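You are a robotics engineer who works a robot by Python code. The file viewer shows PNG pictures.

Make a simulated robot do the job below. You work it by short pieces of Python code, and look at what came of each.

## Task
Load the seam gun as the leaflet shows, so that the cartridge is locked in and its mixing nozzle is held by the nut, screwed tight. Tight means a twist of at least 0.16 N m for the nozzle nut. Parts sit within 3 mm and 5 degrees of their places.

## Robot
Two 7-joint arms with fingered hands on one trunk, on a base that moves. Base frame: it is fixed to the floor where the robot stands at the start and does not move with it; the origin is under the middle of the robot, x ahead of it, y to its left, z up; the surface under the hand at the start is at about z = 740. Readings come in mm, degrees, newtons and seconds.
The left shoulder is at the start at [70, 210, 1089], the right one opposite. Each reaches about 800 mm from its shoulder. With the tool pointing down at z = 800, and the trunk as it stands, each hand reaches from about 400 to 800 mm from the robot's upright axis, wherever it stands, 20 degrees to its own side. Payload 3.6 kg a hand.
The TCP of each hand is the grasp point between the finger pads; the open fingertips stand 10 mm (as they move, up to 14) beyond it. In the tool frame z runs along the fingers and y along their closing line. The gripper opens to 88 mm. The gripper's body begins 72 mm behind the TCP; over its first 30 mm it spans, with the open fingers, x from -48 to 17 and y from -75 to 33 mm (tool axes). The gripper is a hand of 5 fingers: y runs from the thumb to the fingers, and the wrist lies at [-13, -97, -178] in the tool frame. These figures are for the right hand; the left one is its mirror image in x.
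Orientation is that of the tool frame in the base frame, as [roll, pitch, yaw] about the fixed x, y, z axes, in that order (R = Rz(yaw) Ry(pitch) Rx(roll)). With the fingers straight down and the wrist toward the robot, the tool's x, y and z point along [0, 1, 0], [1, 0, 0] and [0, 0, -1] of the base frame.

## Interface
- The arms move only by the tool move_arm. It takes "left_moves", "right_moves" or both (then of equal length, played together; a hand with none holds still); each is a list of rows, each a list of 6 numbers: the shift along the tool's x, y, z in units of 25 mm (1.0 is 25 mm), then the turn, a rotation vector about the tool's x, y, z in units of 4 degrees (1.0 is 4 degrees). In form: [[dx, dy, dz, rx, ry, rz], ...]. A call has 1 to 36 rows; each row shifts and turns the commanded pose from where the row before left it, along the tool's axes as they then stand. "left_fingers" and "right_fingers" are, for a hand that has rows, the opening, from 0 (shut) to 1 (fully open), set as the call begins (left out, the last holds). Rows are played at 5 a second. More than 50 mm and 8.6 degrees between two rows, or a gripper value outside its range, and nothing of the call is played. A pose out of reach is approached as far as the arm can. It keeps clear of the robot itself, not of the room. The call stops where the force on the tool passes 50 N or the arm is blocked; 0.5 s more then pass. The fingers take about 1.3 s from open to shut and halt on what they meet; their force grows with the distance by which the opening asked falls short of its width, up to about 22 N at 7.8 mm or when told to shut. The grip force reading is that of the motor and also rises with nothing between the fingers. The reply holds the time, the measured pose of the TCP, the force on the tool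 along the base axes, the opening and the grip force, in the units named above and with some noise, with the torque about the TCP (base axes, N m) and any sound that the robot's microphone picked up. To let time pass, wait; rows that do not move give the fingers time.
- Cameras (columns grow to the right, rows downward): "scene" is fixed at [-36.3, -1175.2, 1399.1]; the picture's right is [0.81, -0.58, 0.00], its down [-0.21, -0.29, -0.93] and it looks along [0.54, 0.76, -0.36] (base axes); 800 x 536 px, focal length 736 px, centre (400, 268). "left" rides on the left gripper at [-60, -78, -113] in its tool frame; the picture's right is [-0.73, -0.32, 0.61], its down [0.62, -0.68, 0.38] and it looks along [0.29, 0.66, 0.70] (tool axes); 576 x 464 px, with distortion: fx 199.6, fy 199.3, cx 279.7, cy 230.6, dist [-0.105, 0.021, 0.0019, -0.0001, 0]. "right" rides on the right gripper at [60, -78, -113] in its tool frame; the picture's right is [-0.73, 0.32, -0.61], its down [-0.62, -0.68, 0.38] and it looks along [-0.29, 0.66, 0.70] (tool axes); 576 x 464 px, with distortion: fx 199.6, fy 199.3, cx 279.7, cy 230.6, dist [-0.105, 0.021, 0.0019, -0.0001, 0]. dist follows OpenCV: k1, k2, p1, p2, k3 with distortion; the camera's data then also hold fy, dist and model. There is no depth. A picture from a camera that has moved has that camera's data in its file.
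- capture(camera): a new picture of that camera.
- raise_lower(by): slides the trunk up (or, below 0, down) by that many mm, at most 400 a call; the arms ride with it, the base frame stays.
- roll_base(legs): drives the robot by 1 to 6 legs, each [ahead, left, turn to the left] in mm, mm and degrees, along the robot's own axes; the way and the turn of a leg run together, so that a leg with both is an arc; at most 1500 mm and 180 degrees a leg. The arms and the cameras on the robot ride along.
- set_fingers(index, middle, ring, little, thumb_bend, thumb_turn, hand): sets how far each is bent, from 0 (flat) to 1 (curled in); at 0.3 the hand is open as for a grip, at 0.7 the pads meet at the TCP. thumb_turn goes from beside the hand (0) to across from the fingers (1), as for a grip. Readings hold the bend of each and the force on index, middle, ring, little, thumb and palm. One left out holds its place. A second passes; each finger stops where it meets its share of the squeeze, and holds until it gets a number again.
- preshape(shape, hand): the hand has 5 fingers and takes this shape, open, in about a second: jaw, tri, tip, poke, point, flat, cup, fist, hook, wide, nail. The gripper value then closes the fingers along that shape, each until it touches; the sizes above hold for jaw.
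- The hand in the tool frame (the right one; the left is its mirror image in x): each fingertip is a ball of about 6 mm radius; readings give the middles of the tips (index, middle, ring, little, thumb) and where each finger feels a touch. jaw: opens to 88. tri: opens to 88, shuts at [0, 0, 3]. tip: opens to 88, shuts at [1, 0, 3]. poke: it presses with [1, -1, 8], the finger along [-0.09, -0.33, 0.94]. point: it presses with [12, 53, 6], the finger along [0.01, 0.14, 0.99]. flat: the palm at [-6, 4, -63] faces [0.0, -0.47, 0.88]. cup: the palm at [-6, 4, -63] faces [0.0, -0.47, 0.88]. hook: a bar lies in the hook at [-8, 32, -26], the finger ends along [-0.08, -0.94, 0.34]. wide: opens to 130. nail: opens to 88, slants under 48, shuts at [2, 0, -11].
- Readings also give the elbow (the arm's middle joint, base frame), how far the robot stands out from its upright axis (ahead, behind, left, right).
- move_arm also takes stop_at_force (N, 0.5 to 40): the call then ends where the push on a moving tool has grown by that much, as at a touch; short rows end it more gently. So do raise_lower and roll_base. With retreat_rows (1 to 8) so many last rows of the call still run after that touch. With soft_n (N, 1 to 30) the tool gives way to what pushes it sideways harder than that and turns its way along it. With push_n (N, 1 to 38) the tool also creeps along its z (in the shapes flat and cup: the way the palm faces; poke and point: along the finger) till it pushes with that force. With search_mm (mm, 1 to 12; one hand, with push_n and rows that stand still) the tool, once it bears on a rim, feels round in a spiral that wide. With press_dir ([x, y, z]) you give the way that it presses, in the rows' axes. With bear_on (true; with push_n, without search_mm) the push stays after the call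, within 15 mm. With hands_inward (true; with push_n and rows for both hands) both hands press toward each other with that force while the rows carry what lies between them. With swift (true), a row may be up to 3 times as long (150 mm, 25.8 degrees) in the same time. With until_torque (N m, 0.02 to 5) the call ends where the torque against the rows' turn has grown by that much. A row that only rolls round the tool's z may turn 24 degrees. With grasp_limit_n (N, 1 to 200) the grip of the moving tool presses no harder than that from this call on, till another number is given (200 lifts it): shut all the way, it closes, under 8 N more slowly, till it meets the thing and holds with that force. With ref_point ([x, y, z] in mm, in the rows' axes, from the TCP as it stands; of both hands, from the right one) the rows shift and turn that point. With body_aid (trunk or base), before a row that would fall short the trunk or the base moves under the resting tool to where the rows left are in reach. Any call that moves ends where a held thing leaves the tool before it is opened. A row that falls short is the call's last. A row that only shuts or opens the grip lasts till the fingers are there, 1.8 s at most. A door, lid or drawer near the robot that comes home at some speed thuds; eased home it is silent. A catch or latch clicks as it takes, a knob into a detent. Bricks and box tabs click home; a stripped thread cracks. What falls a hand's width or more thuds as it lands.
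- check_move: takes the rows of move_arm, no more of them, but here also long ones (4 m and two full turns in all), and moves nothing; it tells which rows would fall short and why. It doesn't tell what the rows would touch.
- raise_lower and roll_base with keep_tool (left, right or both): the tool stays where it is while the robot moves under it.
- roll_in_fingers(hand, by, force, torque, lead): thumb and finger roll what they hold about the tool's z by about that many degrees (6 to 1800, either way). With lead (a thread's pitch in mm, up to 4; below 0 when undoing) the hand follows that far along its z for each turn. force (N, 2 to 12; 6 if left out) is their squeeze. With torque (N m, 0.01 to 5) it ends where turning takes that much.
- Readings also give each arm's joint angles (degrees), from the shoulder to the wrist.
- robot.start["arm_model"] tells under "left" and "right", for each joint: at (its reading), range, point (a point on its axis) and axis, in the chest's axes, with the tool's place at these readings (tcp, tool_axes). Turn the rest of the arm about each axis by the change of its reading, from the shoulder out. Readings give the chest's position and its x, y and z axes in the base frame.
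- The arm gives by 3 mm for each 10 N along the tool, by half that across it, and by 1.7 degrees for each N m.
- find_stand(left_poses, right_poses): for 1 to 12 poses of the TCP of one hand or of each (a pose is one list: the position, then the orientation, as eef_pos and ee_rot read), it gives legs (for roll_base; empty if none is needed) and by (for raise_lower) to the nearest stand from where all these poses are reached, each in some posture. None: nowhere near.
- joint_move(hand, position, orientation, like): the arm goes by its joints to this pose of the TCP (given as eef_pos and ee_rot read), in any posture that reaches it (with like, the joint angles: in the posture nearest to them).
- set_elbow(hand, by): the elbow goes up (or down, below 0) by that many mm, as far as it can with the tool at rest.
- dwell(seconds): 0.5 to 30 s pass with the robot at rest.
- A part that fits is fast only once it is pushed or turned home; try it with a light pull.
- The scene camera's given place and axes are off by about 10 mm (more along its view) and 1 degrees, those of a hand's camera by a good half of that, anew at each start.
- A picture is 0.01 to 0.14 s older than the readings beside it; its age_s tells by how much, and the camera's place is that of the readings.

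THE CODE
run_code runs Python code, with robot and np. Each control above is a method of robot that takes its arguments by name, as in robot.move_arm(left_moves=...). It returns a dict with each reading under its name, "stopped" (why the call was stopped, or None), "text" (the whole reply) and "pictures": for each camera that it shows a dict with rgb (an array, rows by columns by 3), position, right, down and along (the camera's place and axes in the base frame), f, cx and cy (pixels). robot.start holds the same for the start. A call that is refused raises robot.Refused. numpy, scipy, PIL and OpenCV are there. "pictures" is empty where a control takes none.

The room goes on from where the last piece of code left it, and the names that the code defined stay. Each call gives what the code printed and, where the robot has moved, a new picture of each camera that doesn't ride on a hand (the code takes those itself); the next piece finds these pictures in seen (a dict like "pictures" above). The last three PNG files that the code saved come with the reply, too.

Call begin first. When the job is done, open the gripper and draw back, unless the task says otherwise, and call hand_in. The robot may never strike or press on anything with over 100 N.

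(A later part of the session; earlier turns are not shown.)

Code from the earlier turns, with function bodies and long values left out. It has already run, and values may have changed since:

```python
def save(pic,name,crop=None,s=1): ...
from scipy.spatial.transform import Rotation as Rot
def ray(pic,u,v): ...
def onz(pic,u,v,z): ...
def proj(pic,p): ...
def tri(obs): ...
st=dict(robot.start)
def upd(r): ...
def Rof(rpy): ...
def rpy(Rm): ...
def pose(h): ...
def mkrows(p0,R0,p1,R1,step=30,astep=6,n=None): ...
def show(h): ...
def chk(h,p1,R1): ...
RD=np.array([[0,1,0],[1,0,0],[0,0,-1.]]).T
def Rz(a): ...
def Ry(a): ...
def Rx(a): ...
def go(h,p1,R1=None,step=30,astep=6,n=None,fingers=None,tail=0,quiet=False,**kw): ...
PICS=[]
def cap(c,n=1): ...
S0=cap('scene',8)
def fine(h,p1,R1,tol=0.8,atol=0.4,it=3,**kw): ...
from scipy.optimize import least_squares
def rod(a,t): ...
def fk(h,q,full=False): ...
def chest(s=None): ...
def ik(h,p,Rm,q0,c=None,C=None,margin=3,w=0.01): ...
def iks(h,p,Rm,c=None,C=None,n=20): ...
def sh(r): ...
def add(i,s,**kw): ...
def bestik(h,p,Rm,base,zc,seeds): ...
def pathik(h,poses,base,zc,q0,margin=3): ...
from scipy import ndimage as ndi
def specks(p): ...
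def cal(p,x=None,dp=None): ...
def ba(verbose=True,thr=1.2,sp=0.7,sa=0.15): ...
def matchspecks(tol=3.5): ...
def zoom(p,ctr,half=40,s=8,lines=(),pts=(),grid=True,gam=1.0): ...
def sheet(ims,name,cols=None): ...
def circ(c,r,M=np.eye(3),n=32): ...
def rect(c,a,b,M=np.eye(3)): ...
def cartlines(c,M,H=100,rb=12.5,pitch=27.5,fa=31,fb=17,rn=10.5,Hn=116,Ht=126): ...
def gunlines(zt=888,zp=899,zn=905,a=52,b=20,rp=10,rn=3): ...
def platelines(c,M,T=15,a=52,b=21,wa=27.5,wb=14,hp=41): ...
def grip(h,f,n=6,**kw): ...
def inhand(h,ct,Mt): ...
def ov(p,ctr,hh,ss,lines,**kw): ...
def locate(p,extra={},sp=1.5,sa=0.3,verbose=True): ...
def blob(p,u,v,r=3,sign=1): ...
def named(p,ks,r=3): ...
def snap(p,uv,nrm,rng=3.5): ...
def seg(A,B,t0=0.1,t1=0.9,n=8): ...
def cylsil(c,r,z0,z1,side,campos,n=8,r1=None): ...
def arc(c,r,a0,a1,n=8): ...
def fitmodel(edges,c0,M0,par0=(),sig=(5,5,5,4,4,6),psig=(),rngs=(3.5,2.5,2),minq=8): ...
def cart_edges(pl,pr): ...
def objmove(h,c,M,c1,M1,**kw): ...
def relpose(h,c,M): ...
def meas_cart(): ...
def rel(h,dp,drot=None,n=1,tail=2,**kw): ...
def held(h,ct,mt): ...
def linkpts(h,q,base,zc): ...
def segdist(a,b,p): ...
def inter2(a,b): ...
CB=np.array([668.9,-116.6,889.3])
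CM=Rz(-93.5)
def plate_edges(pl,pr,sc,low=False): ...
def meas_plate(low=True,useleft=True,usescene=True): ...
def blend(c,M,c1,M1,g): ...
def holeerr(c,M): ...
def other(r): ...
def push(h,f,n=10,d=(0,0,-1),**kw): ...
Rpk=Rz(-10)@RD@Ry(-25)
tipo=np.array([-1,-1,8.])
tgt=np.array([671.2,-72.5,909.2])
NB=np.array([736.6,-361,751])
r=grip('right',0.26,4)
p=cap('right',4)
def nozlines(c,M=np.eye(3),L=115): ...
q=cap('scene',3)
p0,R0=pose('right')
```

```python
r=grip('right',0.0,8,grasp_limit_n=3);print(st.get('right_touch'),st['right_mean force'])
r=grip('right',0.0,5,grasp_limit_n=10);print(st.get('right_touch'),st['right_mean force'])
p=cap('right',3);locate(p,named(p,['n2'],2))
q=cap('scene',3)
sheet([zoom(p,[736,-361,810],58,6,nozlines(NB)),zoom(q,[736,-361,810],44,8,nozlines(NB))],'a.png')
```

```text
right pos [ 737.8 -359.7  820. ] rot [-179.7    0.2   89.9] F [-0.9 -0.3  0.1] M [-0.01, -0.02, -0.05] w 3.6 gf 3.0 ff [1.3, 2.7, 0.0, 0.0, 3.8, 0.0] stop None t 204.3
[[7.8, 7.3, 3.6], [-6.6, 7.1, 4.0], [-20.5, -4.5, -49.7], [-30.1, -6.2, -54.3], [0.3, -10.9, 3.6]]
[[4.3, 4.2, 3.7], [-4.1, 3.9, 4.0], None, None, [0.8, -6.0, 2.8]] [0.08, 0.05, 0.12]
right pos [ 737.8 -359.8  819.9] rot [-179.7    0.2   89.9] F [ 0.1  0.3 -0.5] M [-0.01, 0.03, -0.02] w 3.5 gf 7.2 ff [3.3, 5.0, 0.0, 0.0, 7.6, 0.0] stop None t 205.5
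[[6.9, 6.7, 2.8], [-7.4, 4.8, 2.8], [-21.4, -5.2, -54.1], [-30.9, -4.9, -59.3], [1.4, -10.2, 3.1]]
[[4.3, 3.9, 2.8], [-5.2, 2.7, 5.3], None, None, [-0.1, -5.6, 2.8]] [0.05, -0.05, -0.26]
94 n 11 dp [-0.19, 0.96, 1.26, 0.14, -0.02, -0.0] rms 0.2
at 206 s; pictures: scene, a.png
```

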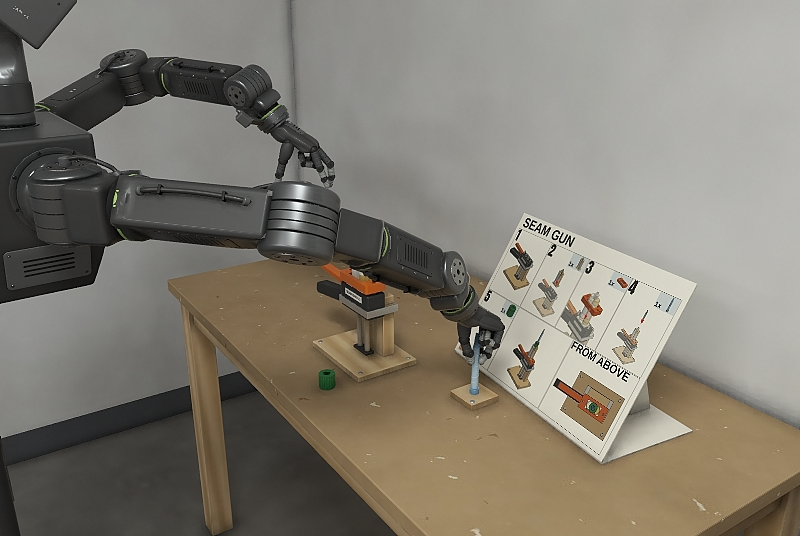

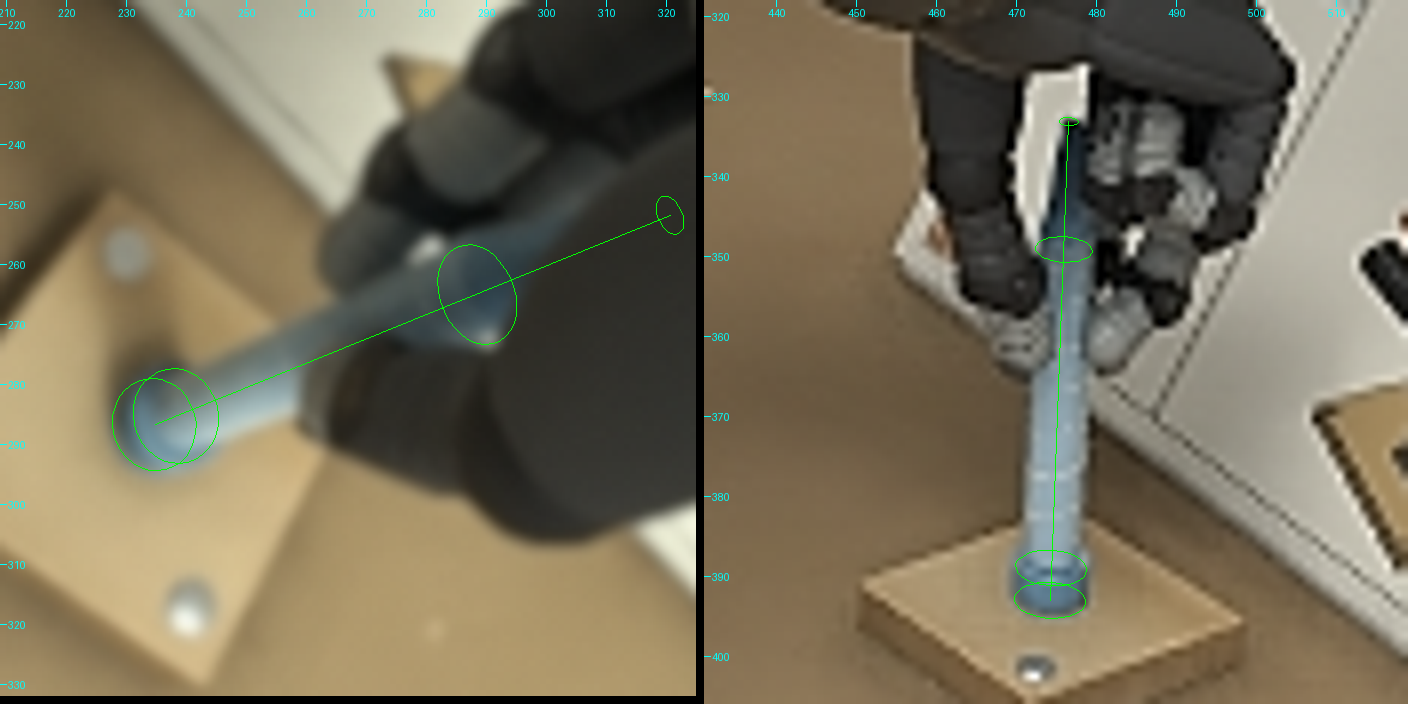

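```python
NT,NM=relpose('right',NB,np.eye(3))
r=rel('right',[0,0,16],n=10,stop_at_force=4);print(st.get('right_mean force'),st.get('right_touch'));other(r)
p=cap('right',3);locate(p,named(p,['n2'],2))
q=cap('scene',3)
ln=nozlines(*inhand('right',NT,NM))
sheet([zoom(p,[736,-361,810],58,6,ln),zoom(q,[736,-361,810],44,8,ln)],'a.png')
```

```text
right pos [ 737.2 -359.9  835.5] rot [-179.7    0.2   89.9] F [-0.6  0.5 -0.7] M [0.01, -0.02, -0.01] w 3.0 gf 9.6 ff [5.5, 6.7, 0.1, 0.0, 9.8, 0.1] stop None t 208.2
[-0.37, 0.04, 0.62] [[3.6, 3.8, 3.1], [-4.8, 3.2, 3.9], None, None, [-0.1, -5.2, 2.6]]
[]
96 n 12 dp [-0.49, 1.25, 0.22, 0.08, -0.06, -0.02] rms 0.16
at 208 s; pictures: scene, a.png
```

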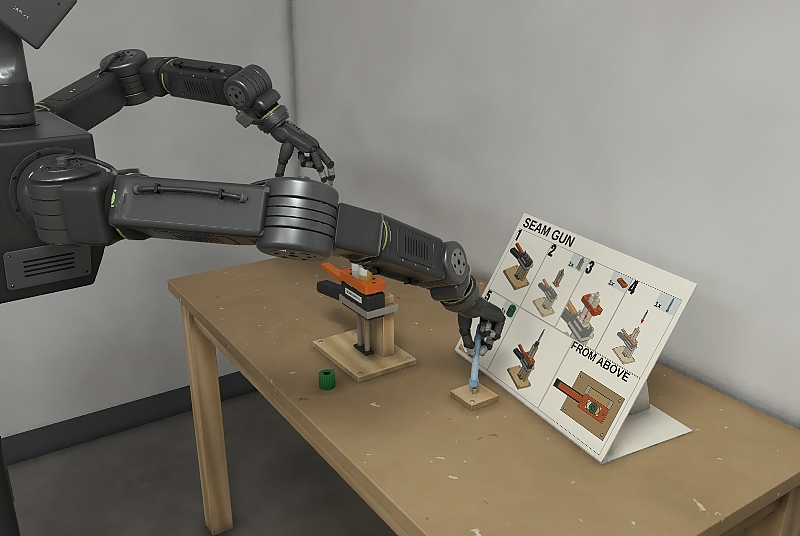

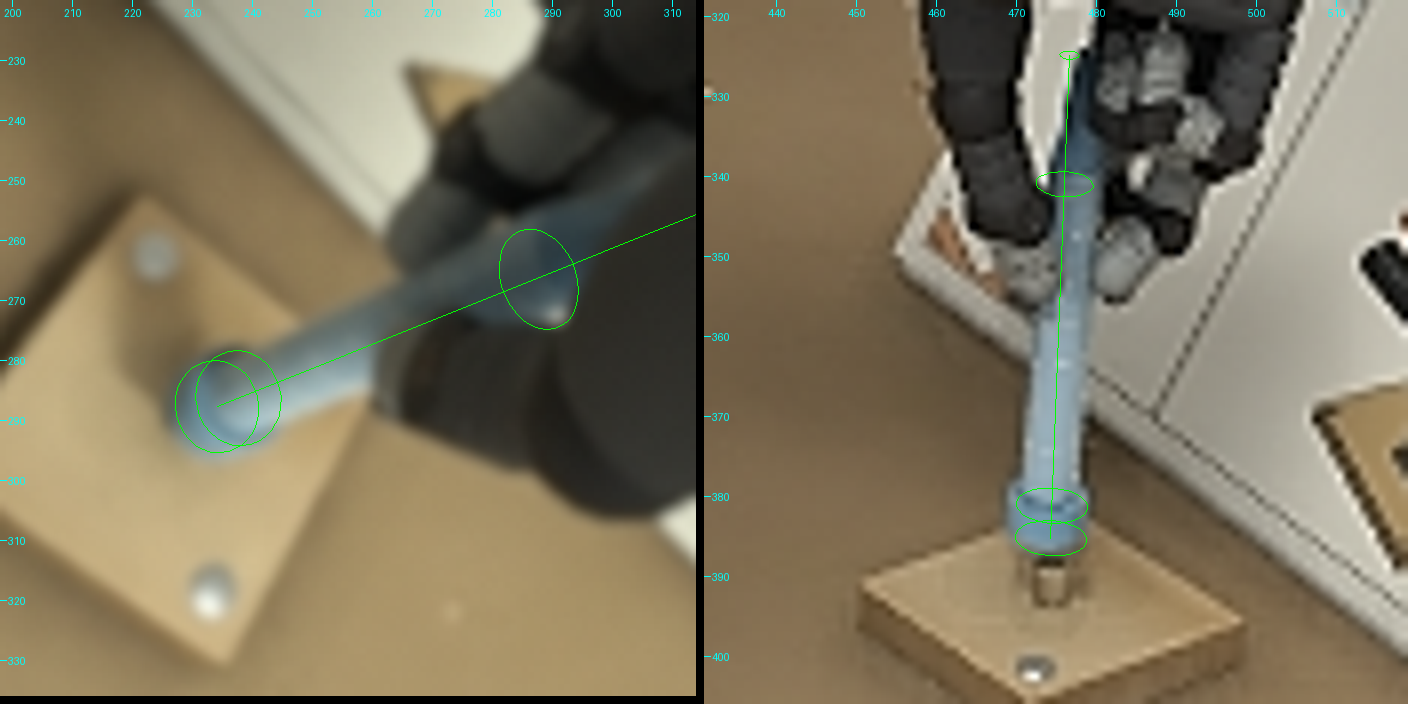

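```python
r=go('right',[725,-345,950],RD,step=15);other(r)
r=go('right',[700,-290,1115],RD,step=15);other(r)
Rn=Ry(-2.5)@RD
r=go('right',[668,-117,1115],Rn,step=12,tail=1);other(r)
r=go('left',[640,45,1010],Rz(-35)@Ry(-10)@RD,step=15,tail=2);other(r)
print(st['right_touch'])
ps=[cap('left',3),cap('right',3),cap('scene',3)]
locate(ps[0],named(ps[0],['A','B'],3));locate(ps[1],named(ps[1],['A','B'],3))
c,M=inhand('right',NT,Rot.from_rotvec(np.radians([-2.5,0,0])).as_matrix()@NM)
ln=nozlines(c,M)+[(l,'yellow') for l in cartlines(CB,CM,rb=13,pitch=27.2,H=102,Hn=117,Ht=127)[-2:]]
zoom(ps[0],[668,-117,1050],80,6,ln).save('a.png')
zoom(ps[1],[668,-117,1050],80,6,ln).save('b.png')
zoom(ps[2],[668,-117,1060],50,10,ln).save('c.png')
```

```text
right pos [ 725.9 -346.5  950.4] rot [179.6   0.2  89.9] F [-0.9  0.  -0.5] M [-0.01, 0.02, -0.04] w 3.0 gf 9.9 ff [5.9, 6.9, 0.1, 0.1, 9.6, 0.1] stop None t 210.2
[]
right pos [ 698. -290. 1111.] rot [179.8  -0.2  89.8] F [-0.5  0.1 -0.4] M [0.07, 0.0, 0.03] w 2.7 gf 10.2 ff [6.7, 8.8, 0.1, 0.1, 10.2, 0.0] stop None t 213.1
[]
right pos [ 666.8 -115.6 1117. ] rot [177.8  -0.3  90.3] F [-0.6  0.2  0.3] M [-0.02, 0.05, 0.02] w 3.3 gf 9.9 ff [4.8, 5.3, 0.0, 0.0, 9.2, 0.0] stop None t 216.6
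[]
left pos [ 637.9   46.1 1008.8] rot [170.1   0.1  55.3] F [ 0.2 -0.1  0. ] M [0.0, -0.04, 0.0] w 82.2 gf 0.0 ff [0.1, 0.0, 0.1, 0.1, 0.0, 0.0] stop None t 217.9
[]
[[4.1, 3.7, 3.3], [-5.5, 1.6, 2.8], None, None, [-0.6, -6.1, 2.8]]
98 n 34 dp [-0.99, -0.89, 0.74, 0.02, 0.02, 0.01] rms 0.36
99 n 29 dp [-0.05, -0.42, 0.24, 0.04, -0.04, 0.02] rms 0.34
at 218 s; pictures: scene, a.png, b.png, c.png
```

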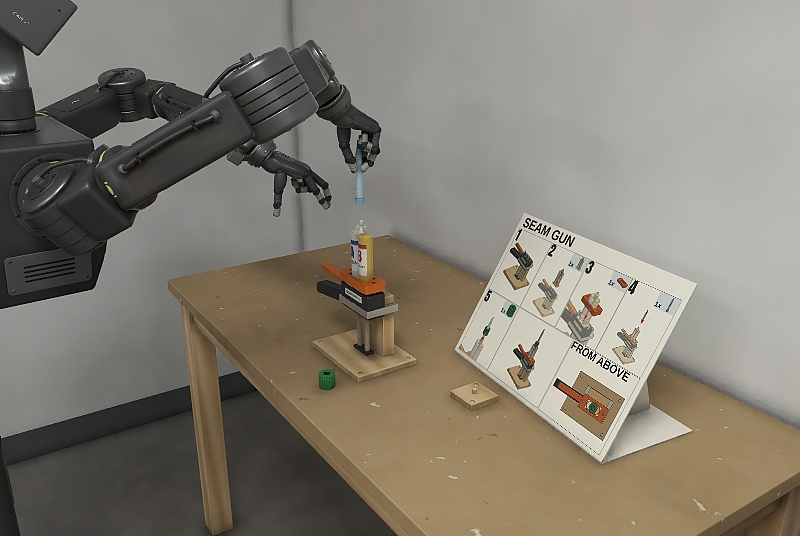

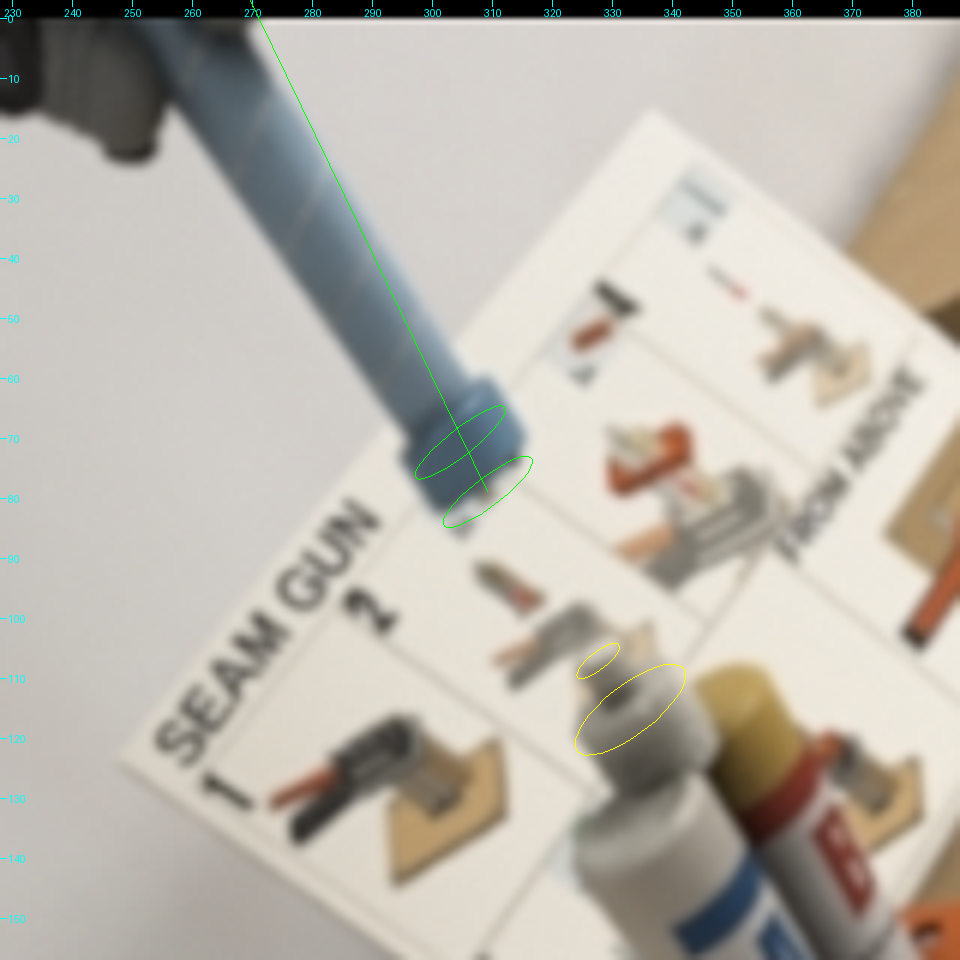

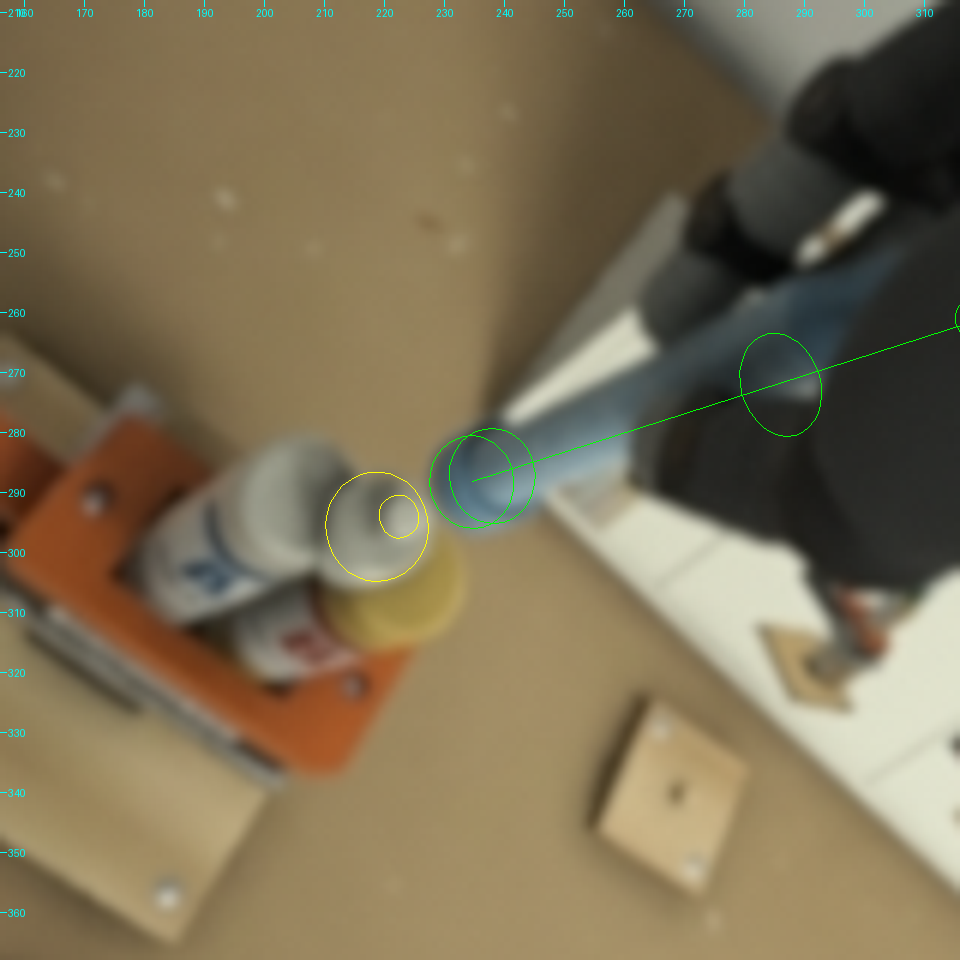

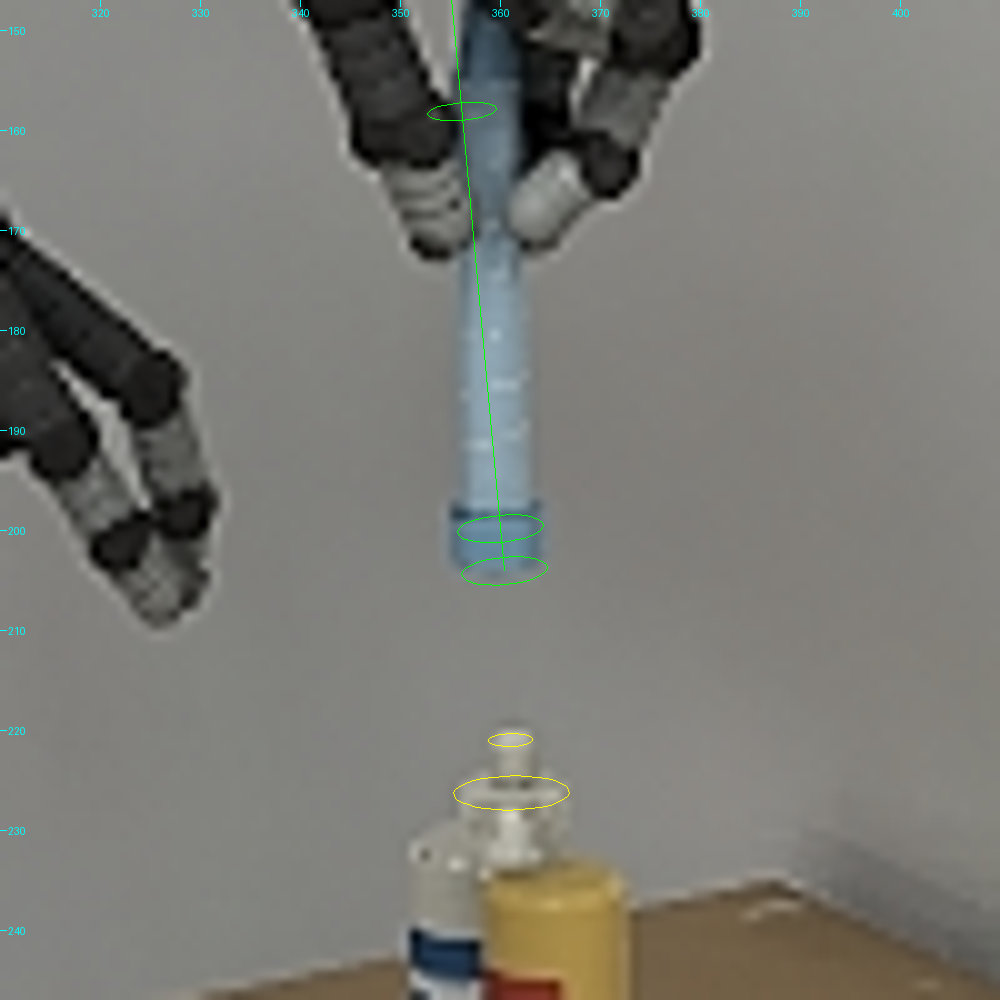

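```python
def noz_edges(pl,pr,sc,zl=55):
    def e(par,cam):
        rt,rc=par;o=np.zeros(2);E=[]
        for s in (1,-1):
            E+=[(pl,cylsil(o,rt,14,zl,s,cam(pl))),(pl,cylsil(o,rc,2,7,s,cam(pl),3)),(sc,cylsil(o,rt,14,58,s,cam(sc))),(sc,cylsil(o,rc,2,7,s,cam(sc),3))]
            if pr: E+=[(pr,cylsil(o,rt,22,40,s,cam(pr),4))]
        for p in (pl,sc):
            d=cam(p);a=np.degrees(np.arctan2(d[1],d[0]));E+=[(p,arc([0,0,0],rc,a-40,a+40,5))]
        return E
    return e
c,M,npar=fitmodel(noz_edges(*ps),[667.5,-116.5,1049],np.eye(3),par0=[6,8],sig=(4,4,4,4,4,0.01),psig=[.5,.5],rngs=(3.5,2.5,1.5))
ln=nozlines(c,M)
sheet([zoom(ps[0],[668,-117,1060],70,5,ln),zoom(ps[2],[668,-117,1070],35,10,ln)],'a.png')
pk=[p for p in PICS if p['cam']=='left' and abs(p['st']['left_eef_pos'][2]-931.6)<0.5][0];locate(pk,named(pk,['A','B'],3))
def neck_edges(pics):
    def e(par,cam):
        rn,rs,hs=par;o=np.zeros(2);E=[]
        for p in pics:
            for s in (1,-1): E+=[(p,cylsil(o,rn,-6,-1.5,s,cam(p),4)),(p,cylsil(o,rs,hs-3.5,hs-1,s,cam(p),3))]
            d=cam(p);a=np.degrees(np.arctan2(d[1],d[0]))+180;E+=[(p,arc([0,0,hs],rs,a-40,a+40,4))]
        return E
    return e
cn,Mn,kpar=fitmodel(neck_edges([pk,ps[2],PICS[35],PICS[64]]),[669,-116.6,1007],np.eye(3),par0=[10.5,4,10],sig=(2,2,.5,.01,.01,.01),psig=[1,1,2],rngs=(2.5,1.5))
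ln=[circ(cn,kpar[0]),circ(cn+[0,0,kpar[2]],kpar[1]),circ(cn,kpar[1]),circ(cn-[0,0,14],kpar[0])]
sheet([zoom(pk,cn,44,8,ln),zoom(PICS[64],cn,44,8,ln),zoom(ps[0],cn,22,16,ln),zoom(ps[2],cn,16,22,ln)],'b.png',2)
```

```text
edge res [(98, 0.0, 8), (98, -0.0, 3), (100, 0.1, 8), (100, 0.1, 3), (99, 1.3, 1), (98, 0.1, 8), (98, 0.0, 3), (100, -0.7, 6), (100, 0.6, 3), (99, -0.1, 4), (98, 0.2, 5), (100, -0.1, 5)]
c [668.09, -116.41, 1050.44] rpy [-1.86, -1.62, 0.03] par [5.49, 8.15] sd [0.32, 0.39, 0.25, 0.71, 0.58, 0.01, 0.09, 0.15]
89 n 28 dp [0.73, -0.73, -0.01, -0.03, 0.1, -0.07] rms 0.38
edge res [(89, -0.1, 4), (89, -0.9, 1), (89, 0.1, 4), (89, 1.7, 1), (89, -0.4, 4), (100, -0.2, 4), (100, 0.3, 3), (100, 0.0, 4), (100, -0.6, 3), (100, 0.3, 4), (35, 0.1, 3), (35, 1.3, 0), (35, -1.5, 1), (35, -0.3, 3), (35, -0.2, 4), (64, 0.4, 4), (64, -0.1, 3), (64, -0.5, 2), (64, -0.6, 2), (64, 0.3, 4)]
c [668.7, -116.84, 1007.04] rpy [0.0, 0.0, 0.0] par [9.74, 3.48, 10.71] sd [0.12, 0.07, 0.49, 0.01, 0.01, 0.01, 0.07, 0.1, 0.5]
at 218 s; pictures: a.png, b.png
```

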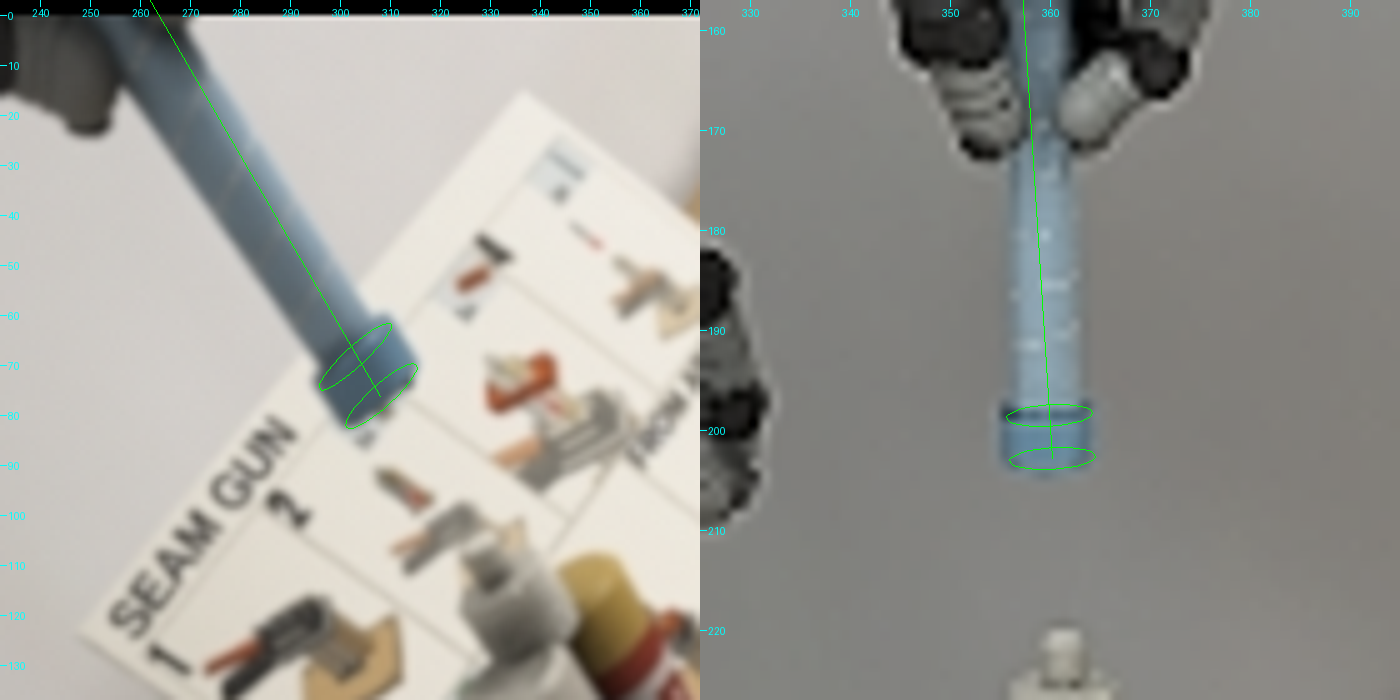

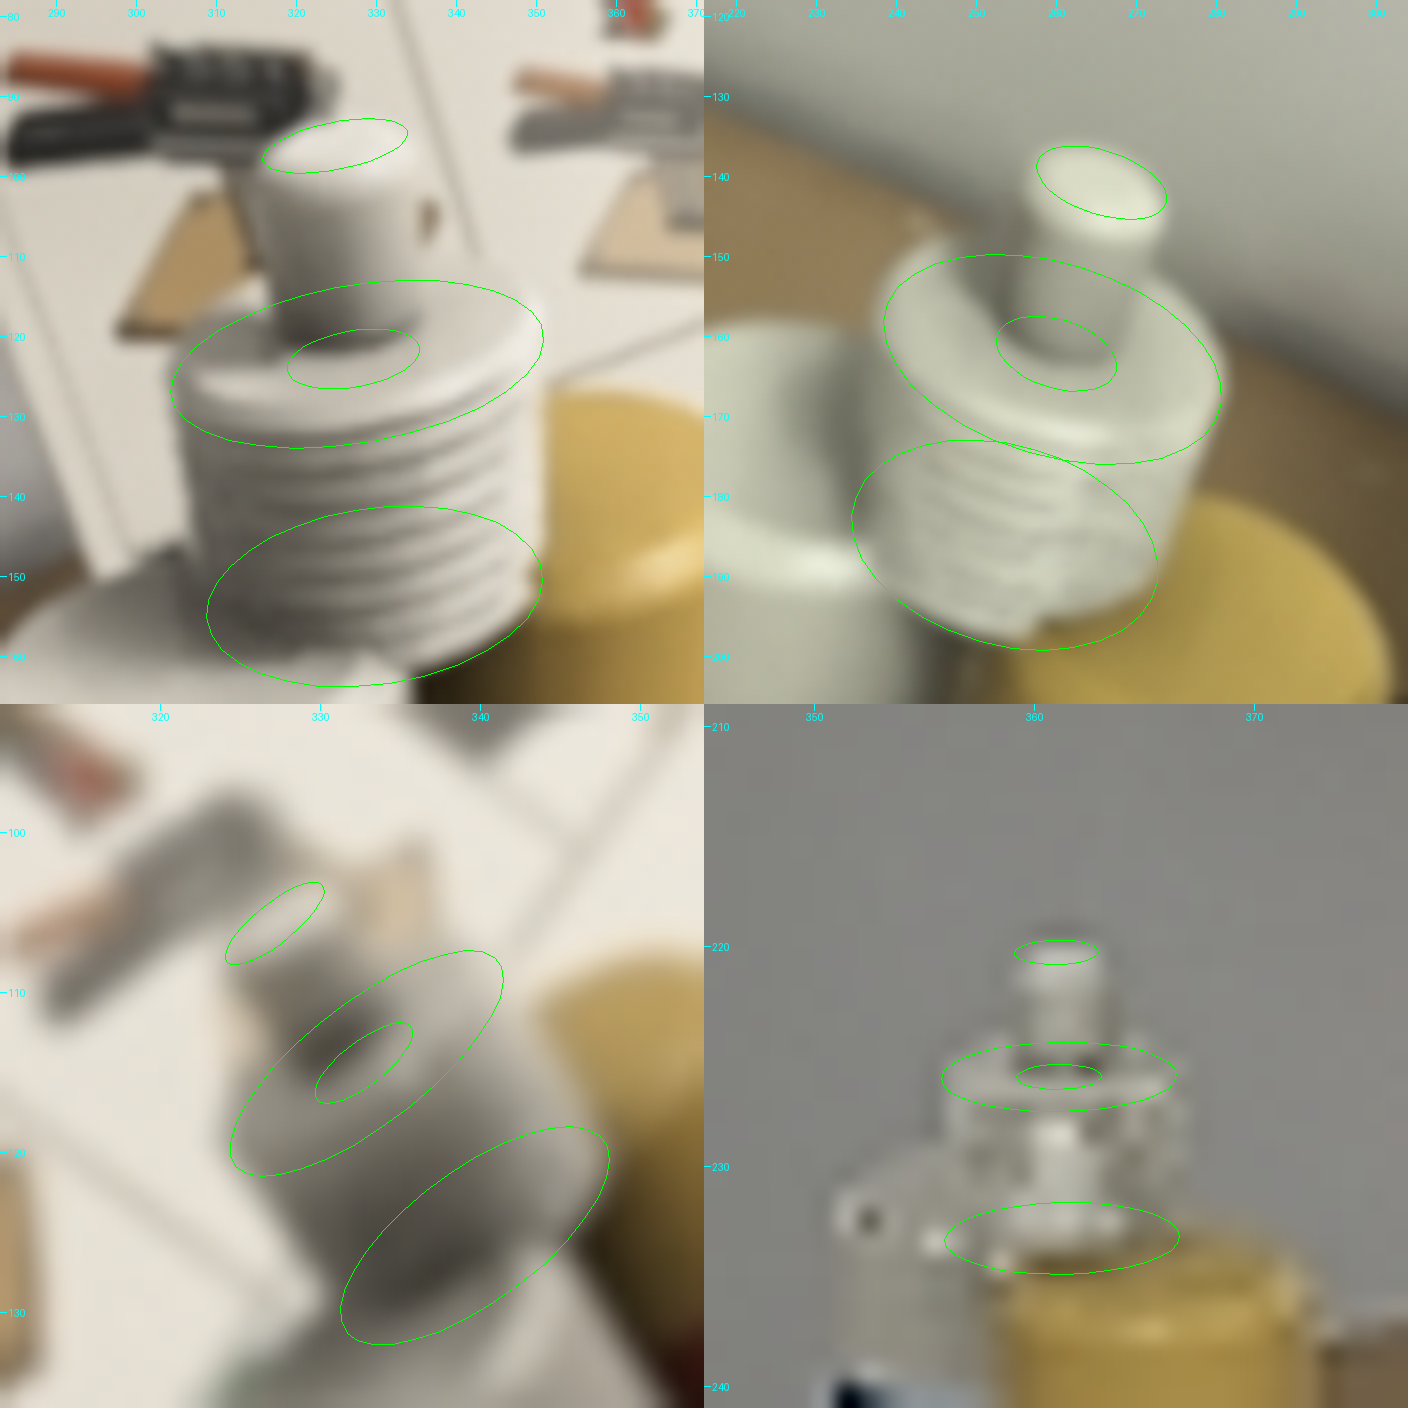

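```python
def blueaxis(p,c,M,zs,half=12):
    g=p['rgb'].astype(float);b=ndi.gaussian_filter((g[...,2]-g[...,0])/(g[...,2]+g[...,0]+60),0.6)
    cp=cal(p);out=[]
    for z in zs:
        uv=proj(cp,[c+M[:,2]*z,c+M[:,2]*(z+1)]);t=uv[1]-uv[0];t/=np.linalg.norm(t);n=np.array([-t[1],t[0]])
        sc=np.linalg.norm(proj(cp,c+M[:,2]*z+np.cross(M[:,2],(c-cp['position'])/np.linalg.norm((c-cp['position'])[:2])))[0]-uv[0])
        s=np.arange(-half*sc,half*sc,0.2);pr=0
        for o in (-1,0,1):
            xy=uv[0]+o*t+s[:,None]*n-0.5;pr=pr+ndi.map_coordinates(b,[xy[:,1],xy[:,0]],order=1,mode='nearest')/3
        j=pr.argmax();l=r=j;bl=pr[:j+1].min();br=pr[j:].min()
        while l>0 and pr[l]>(pr[j]*0.4+bl*0.6): l-=1
        while r<len(s)-1 and pr[r]>(pr[j]*0.4+br*0.6): r+=1
        out.append((z,uv[0]+n*(s[l]+s[r])/2,n,(s[r]-s[l])/sc))
    return out
def fitaxis(pz,c,M,verbose=True):
    c=np.array(c,float)
    for it in range(2):
        ob=[(p,blueaxis(p,c,M,zs)) for p,zs in pz]
        def f(x):
            cc=c+[x[0],x[1],0];MM=Rot.from_rotvec(np.radians([x[2],x[3],0])).as_matrix()@M
            return np.concatenate([[(proj(cal(p),cc+MM[:,2]*z)[0]-uv)@n for z,uv,n,w in o] for p,o in ob])
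        s=least_squares(f,np.zeros(4),loss='soft_l1',f_scale=0.4);x=s.x
        c=c+[x[0],x[1],0];M=Rot.from_rotvec(np.radians([x[2],x[3],0])).as_matrix()@M
    if verbose: print('axis base',c.round(2).tolist(),'lean deg',(M[:2,2]*57.3).round(2).tolist(),'rms',s.fun.std().round(2),'w',[np.median([q[3] for q in o]).round(1) for p,o in ob])
    return c,M
c,M=fitaxis([(ps[0],np.arange(14,52,4)),(ps[2],np.arange(14,58,4))],c,np.eye(3))
ln=nozlines(c,M)
sheet([zoom(ps[0],[668,-117,1060],70,5,ln),zoom(ps[2],[668,-117,1070],35,10,ln),zoom(ps[1],[668,-117,1070],70,5,ln)],'a.png')
```

```text
axis base [667.15, -115.99, 1050.44] lean deg [-0.14, -0.17] rms 0.11 w [np.float64(11.1), np.float64(13.2)]
at 218 s; pictures: none, as the robot has not moved
```

```python
SPG=np.array([668.8,-116.8,1009])
def meas_noz():
    ps=[cap('left',3),cap('scene',3)]
    locate(ps[0],named(ps[0],['A','B'],3),verbose=False)
    c,M=fitaxis([(ps[0],np.arange(12,54,4)),(ps[1],np.arange(12,58,4))],*inhand('right',NT,NM))
    return c,M,ps
NT,NM=relpose('right',c,M)
r=objmove('right',c,M,[668.6,-116.6,1023],M,step=6,stop_at_force=2,tail=2)
c,M,ps=meas_noz()
for it in range(3):
    e=SPG[:2]-c[:2]
    if np.linalg.norm(e)<0.45: break
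    r=rel('right',np.r_[0.6*e,-0.5],n=1,stop_at_force=2)
    c,M,ps=meas_noz()
ln=nozlines(c,M)
sheet([zoom(ps[0],[668,-117,1025],35,10,ln),zoom(ps[1],[668,-117,1025],22,16,ln),zoom(ps[0],[668,-117,1025],35,10),zoom(ps[1],[668,-117,1025],22,16)],'a.png',2)
```

```text
right pos [ 670.2 -115.9 1091.3] rot [177.8  -0.3  90.3] F [ 0.3  0.4 -0.6] M [0.0, -0.03, 0.02] w 2.5 gf 9.4 ff [7.6, 10.5, 0.0, 0.1, 9.4, 0.1] stop None t 219.6
axis base [668.02, -107.32, 1024.84] lean deg [1.17, -7.05] rms 0.14 w [np.float64(11.0), np.float64(13.5)]
right pos [ 669.1 -122.6 1090. ] rot [177.8  -0.4  90.3] F [-0.1 -0.4 -0.4] M [-0.04, 0.05, 0.0] w 2.6 gf 10.4 ff [8.5, 9.0, 0.1, 0.0, 9.3, 0.0] stop None t 220.4
axis base [668.0, -116.86, 1023.54] lean deg [0.94, -5.49] rms 0.23 w [np.float64(10.9), np.float64(13.5)]
right pos [ 669.8 -122.8 1091. ] rot [177.8  -0.2  90.4] F [ 0.3  0.8 -0.7] M [0.01, 0.0, -0.01] w 2.7 gf 9.8 ff [7.8, 8.2, 0.0, 0.0, 9.2, 0.1] stop None t 221.2
axis base [668.79, -117.02, 1024.54] lean deg [0.48, -5.03] rms 0.24 w [np.float64(11.0), np.float64(13.5)]
at 221 s; pictures: scene, a.png
```

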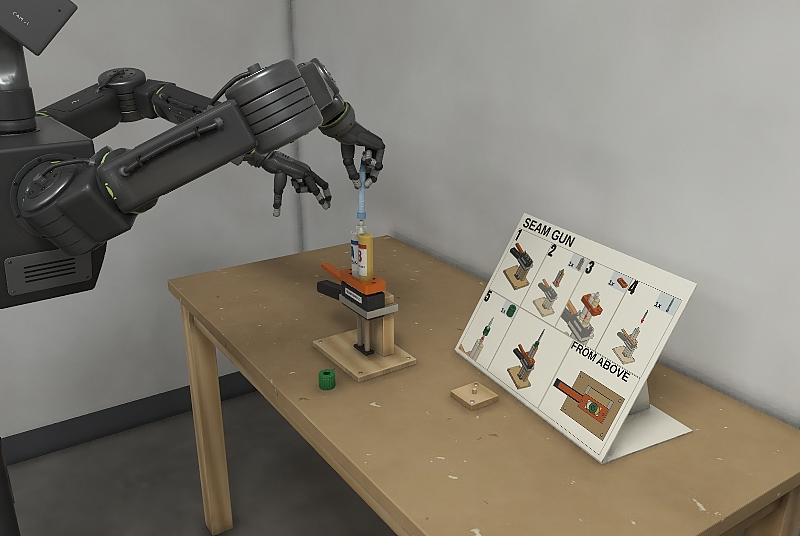

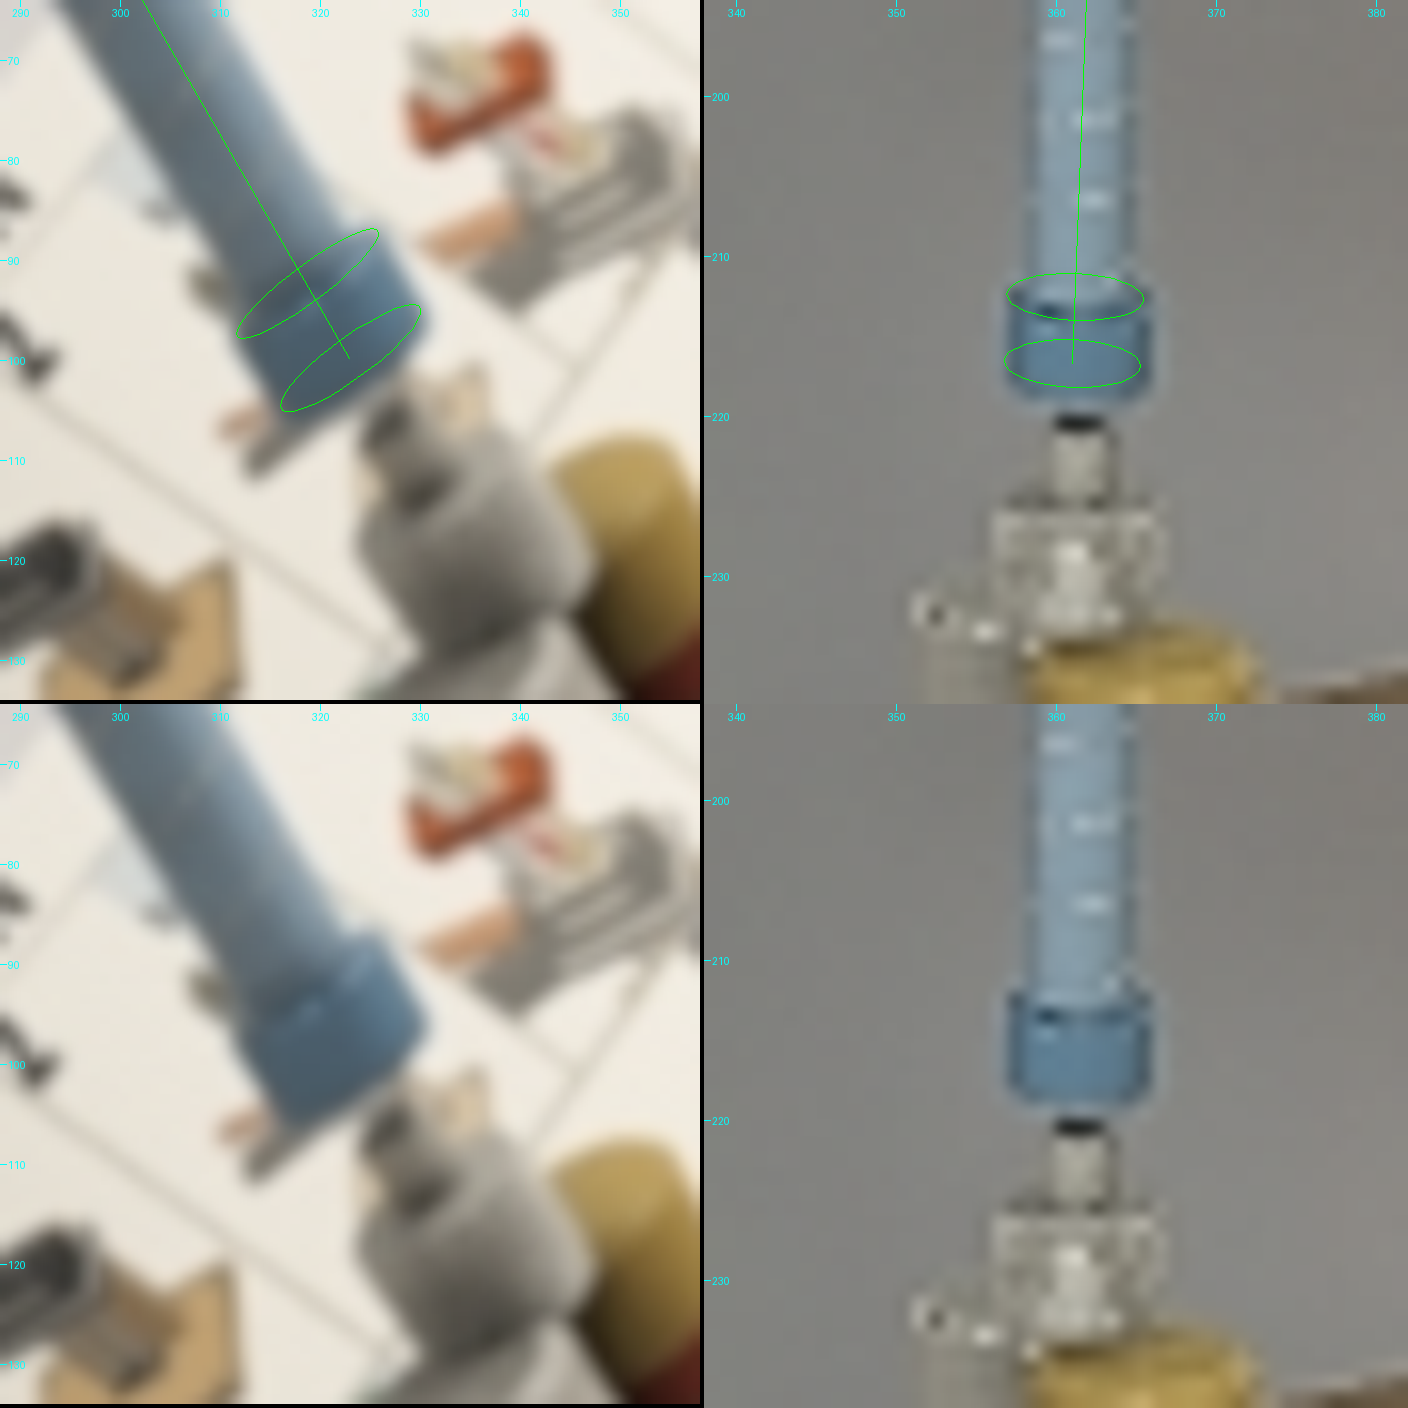

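```python
def upright(M):
    z=M[:,2];ax=np.cross(z,[0,0,1]);return Rot.from_rotvec(ax/max(np.linalg.norm(ax),1e-9)*np.arcsin(np.linalg.norm(ax))).as_matrix()@M
c=c-1.3*M[:,2]
NT,NM=relpose('right',c,M)
r=objmove('right',c,M,[668.8,-116.8,1023],upright(M),n=5,stop_at_force=2,tail=2)
c,M,ps=meas_noz()
for it in range(3):
    e=SPG[:2]-c[:2]
    if np.linalg.norm(e)<0.5: break
    NT,NM=relpose('right',c,M)
    r=rel('right',np.r_[0.6*e,-0.3],n=1,stop_at_force=2)
    c,M,ps=meas_noz()
ln=nozlines(c,M)
sheet([zoom(ps[0],[668,-117,1025],35,10,ln),zoom(ps[1],[668,-117,1025],22,16,ln)],'a.png',2)
```

```text
right pos [ 670.4 -117.3 1089.6] rot [177.4   5.   90.3] F [-0.4  0.7 -0.3] M [-0.02, -0.02, -0.03] w 2.7 gf 10.0 ff [7.6, 7.9, 0.0, 0.0, 9.3, 0.0] stop None t 222.8
axis base [670.11, -118.83, 1021.58] lean deg [-0.01, 1.14] rms 0.2 w [np.float64(11.5), np.float64(13.5)]
right pos [ 669.9 -114.7 1089.2] rot [177.4   5.   90.4] F [ 0.2 -0.1  0.1] M [-0.01, -0.03, 0.0] w 2.1 gf 9.7 ff [8.4, 7.5, 0.0, 0.1, 9.3, 0.0] stop None t 223.8
axis base [669.65, -117.2, 1021.18] lean deg [-0.14, 2.33] rms 0.19 w [np.float64(11.5), np.float64(13.2)]
right pos [ 667.9 -114.6 1090. ] rot [177.4   5.   90.4] F [-0.7  0.3 -0.5] M [0.03, 0.0, -0.01] w 2.1 gf 9.5 ff [7.0, 6.6, 0.0, 0.0, 9.3, 0.0] stop None t 224.6
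axis base [668.83, -117.22, 1021.98] lean deg [-0.2, 2.61] rms 0.15 w [np.float64(11.4), np.float64(13.2)]
at 225 s; pictures: scene, a.png
```

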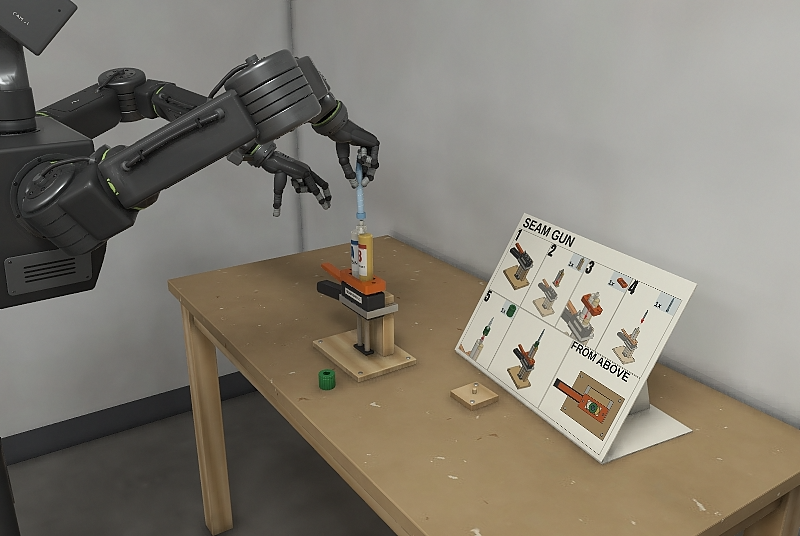

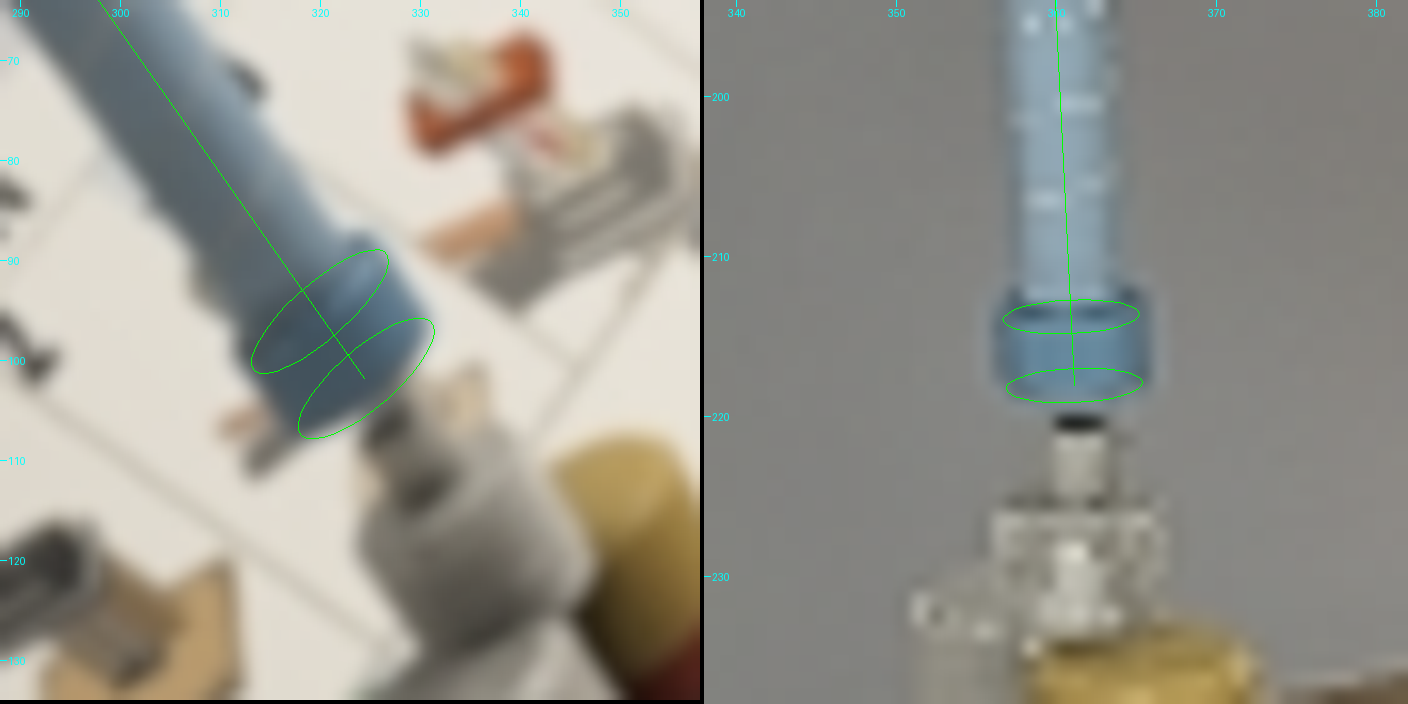

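```python
NT,NM=relpose('right',c,M)
r=rel('right',[0,0.1,-7.5],n=5,stop_at_force=2,tail=1);other(r);print(st['right_touch'])
c,M,ps=meas_noz()
ln=nozlines(c,M)
sheet([zoom(ps[0],[668,-117,1025],35,10,ln),zoom(ps[1],[668,-117,1025],22,16,ln)],'a.png',2)
```

```text
right pos [ 668.9 -115.3 1085.9] rot [177.4   5.   90.4] F [ 0.4 -0.5  0.5] M [0.03, 0.02, -0.03] w 2.0 gf 8.5 ff [6.4, 6.8, 0.0, 0.0, 7.6, 0.0] stop stopped in row 6 (right hand): the force on the tool changed by as much as was asked; the commanded pose now lies on the row's line, as far along as the tool got t 226.3
["stopped in row 6 (right hand): the force on the tool changed by as much as was asked; the commanded pose now lies on the row's line, as far along as the tool got"]
[[5.2, 4.7, 2.8], [-3.6, 3.0, 4.2], None, None, [-0.3, -6.6, 3.5]]
axis base [669.08, -115.28, 1017.88] lean deg [-0.36, 1.83] rms 0.25 w [np.float64(11.4), np.float64(13.2)]
at 226 s; pictures: scene, a.png
```

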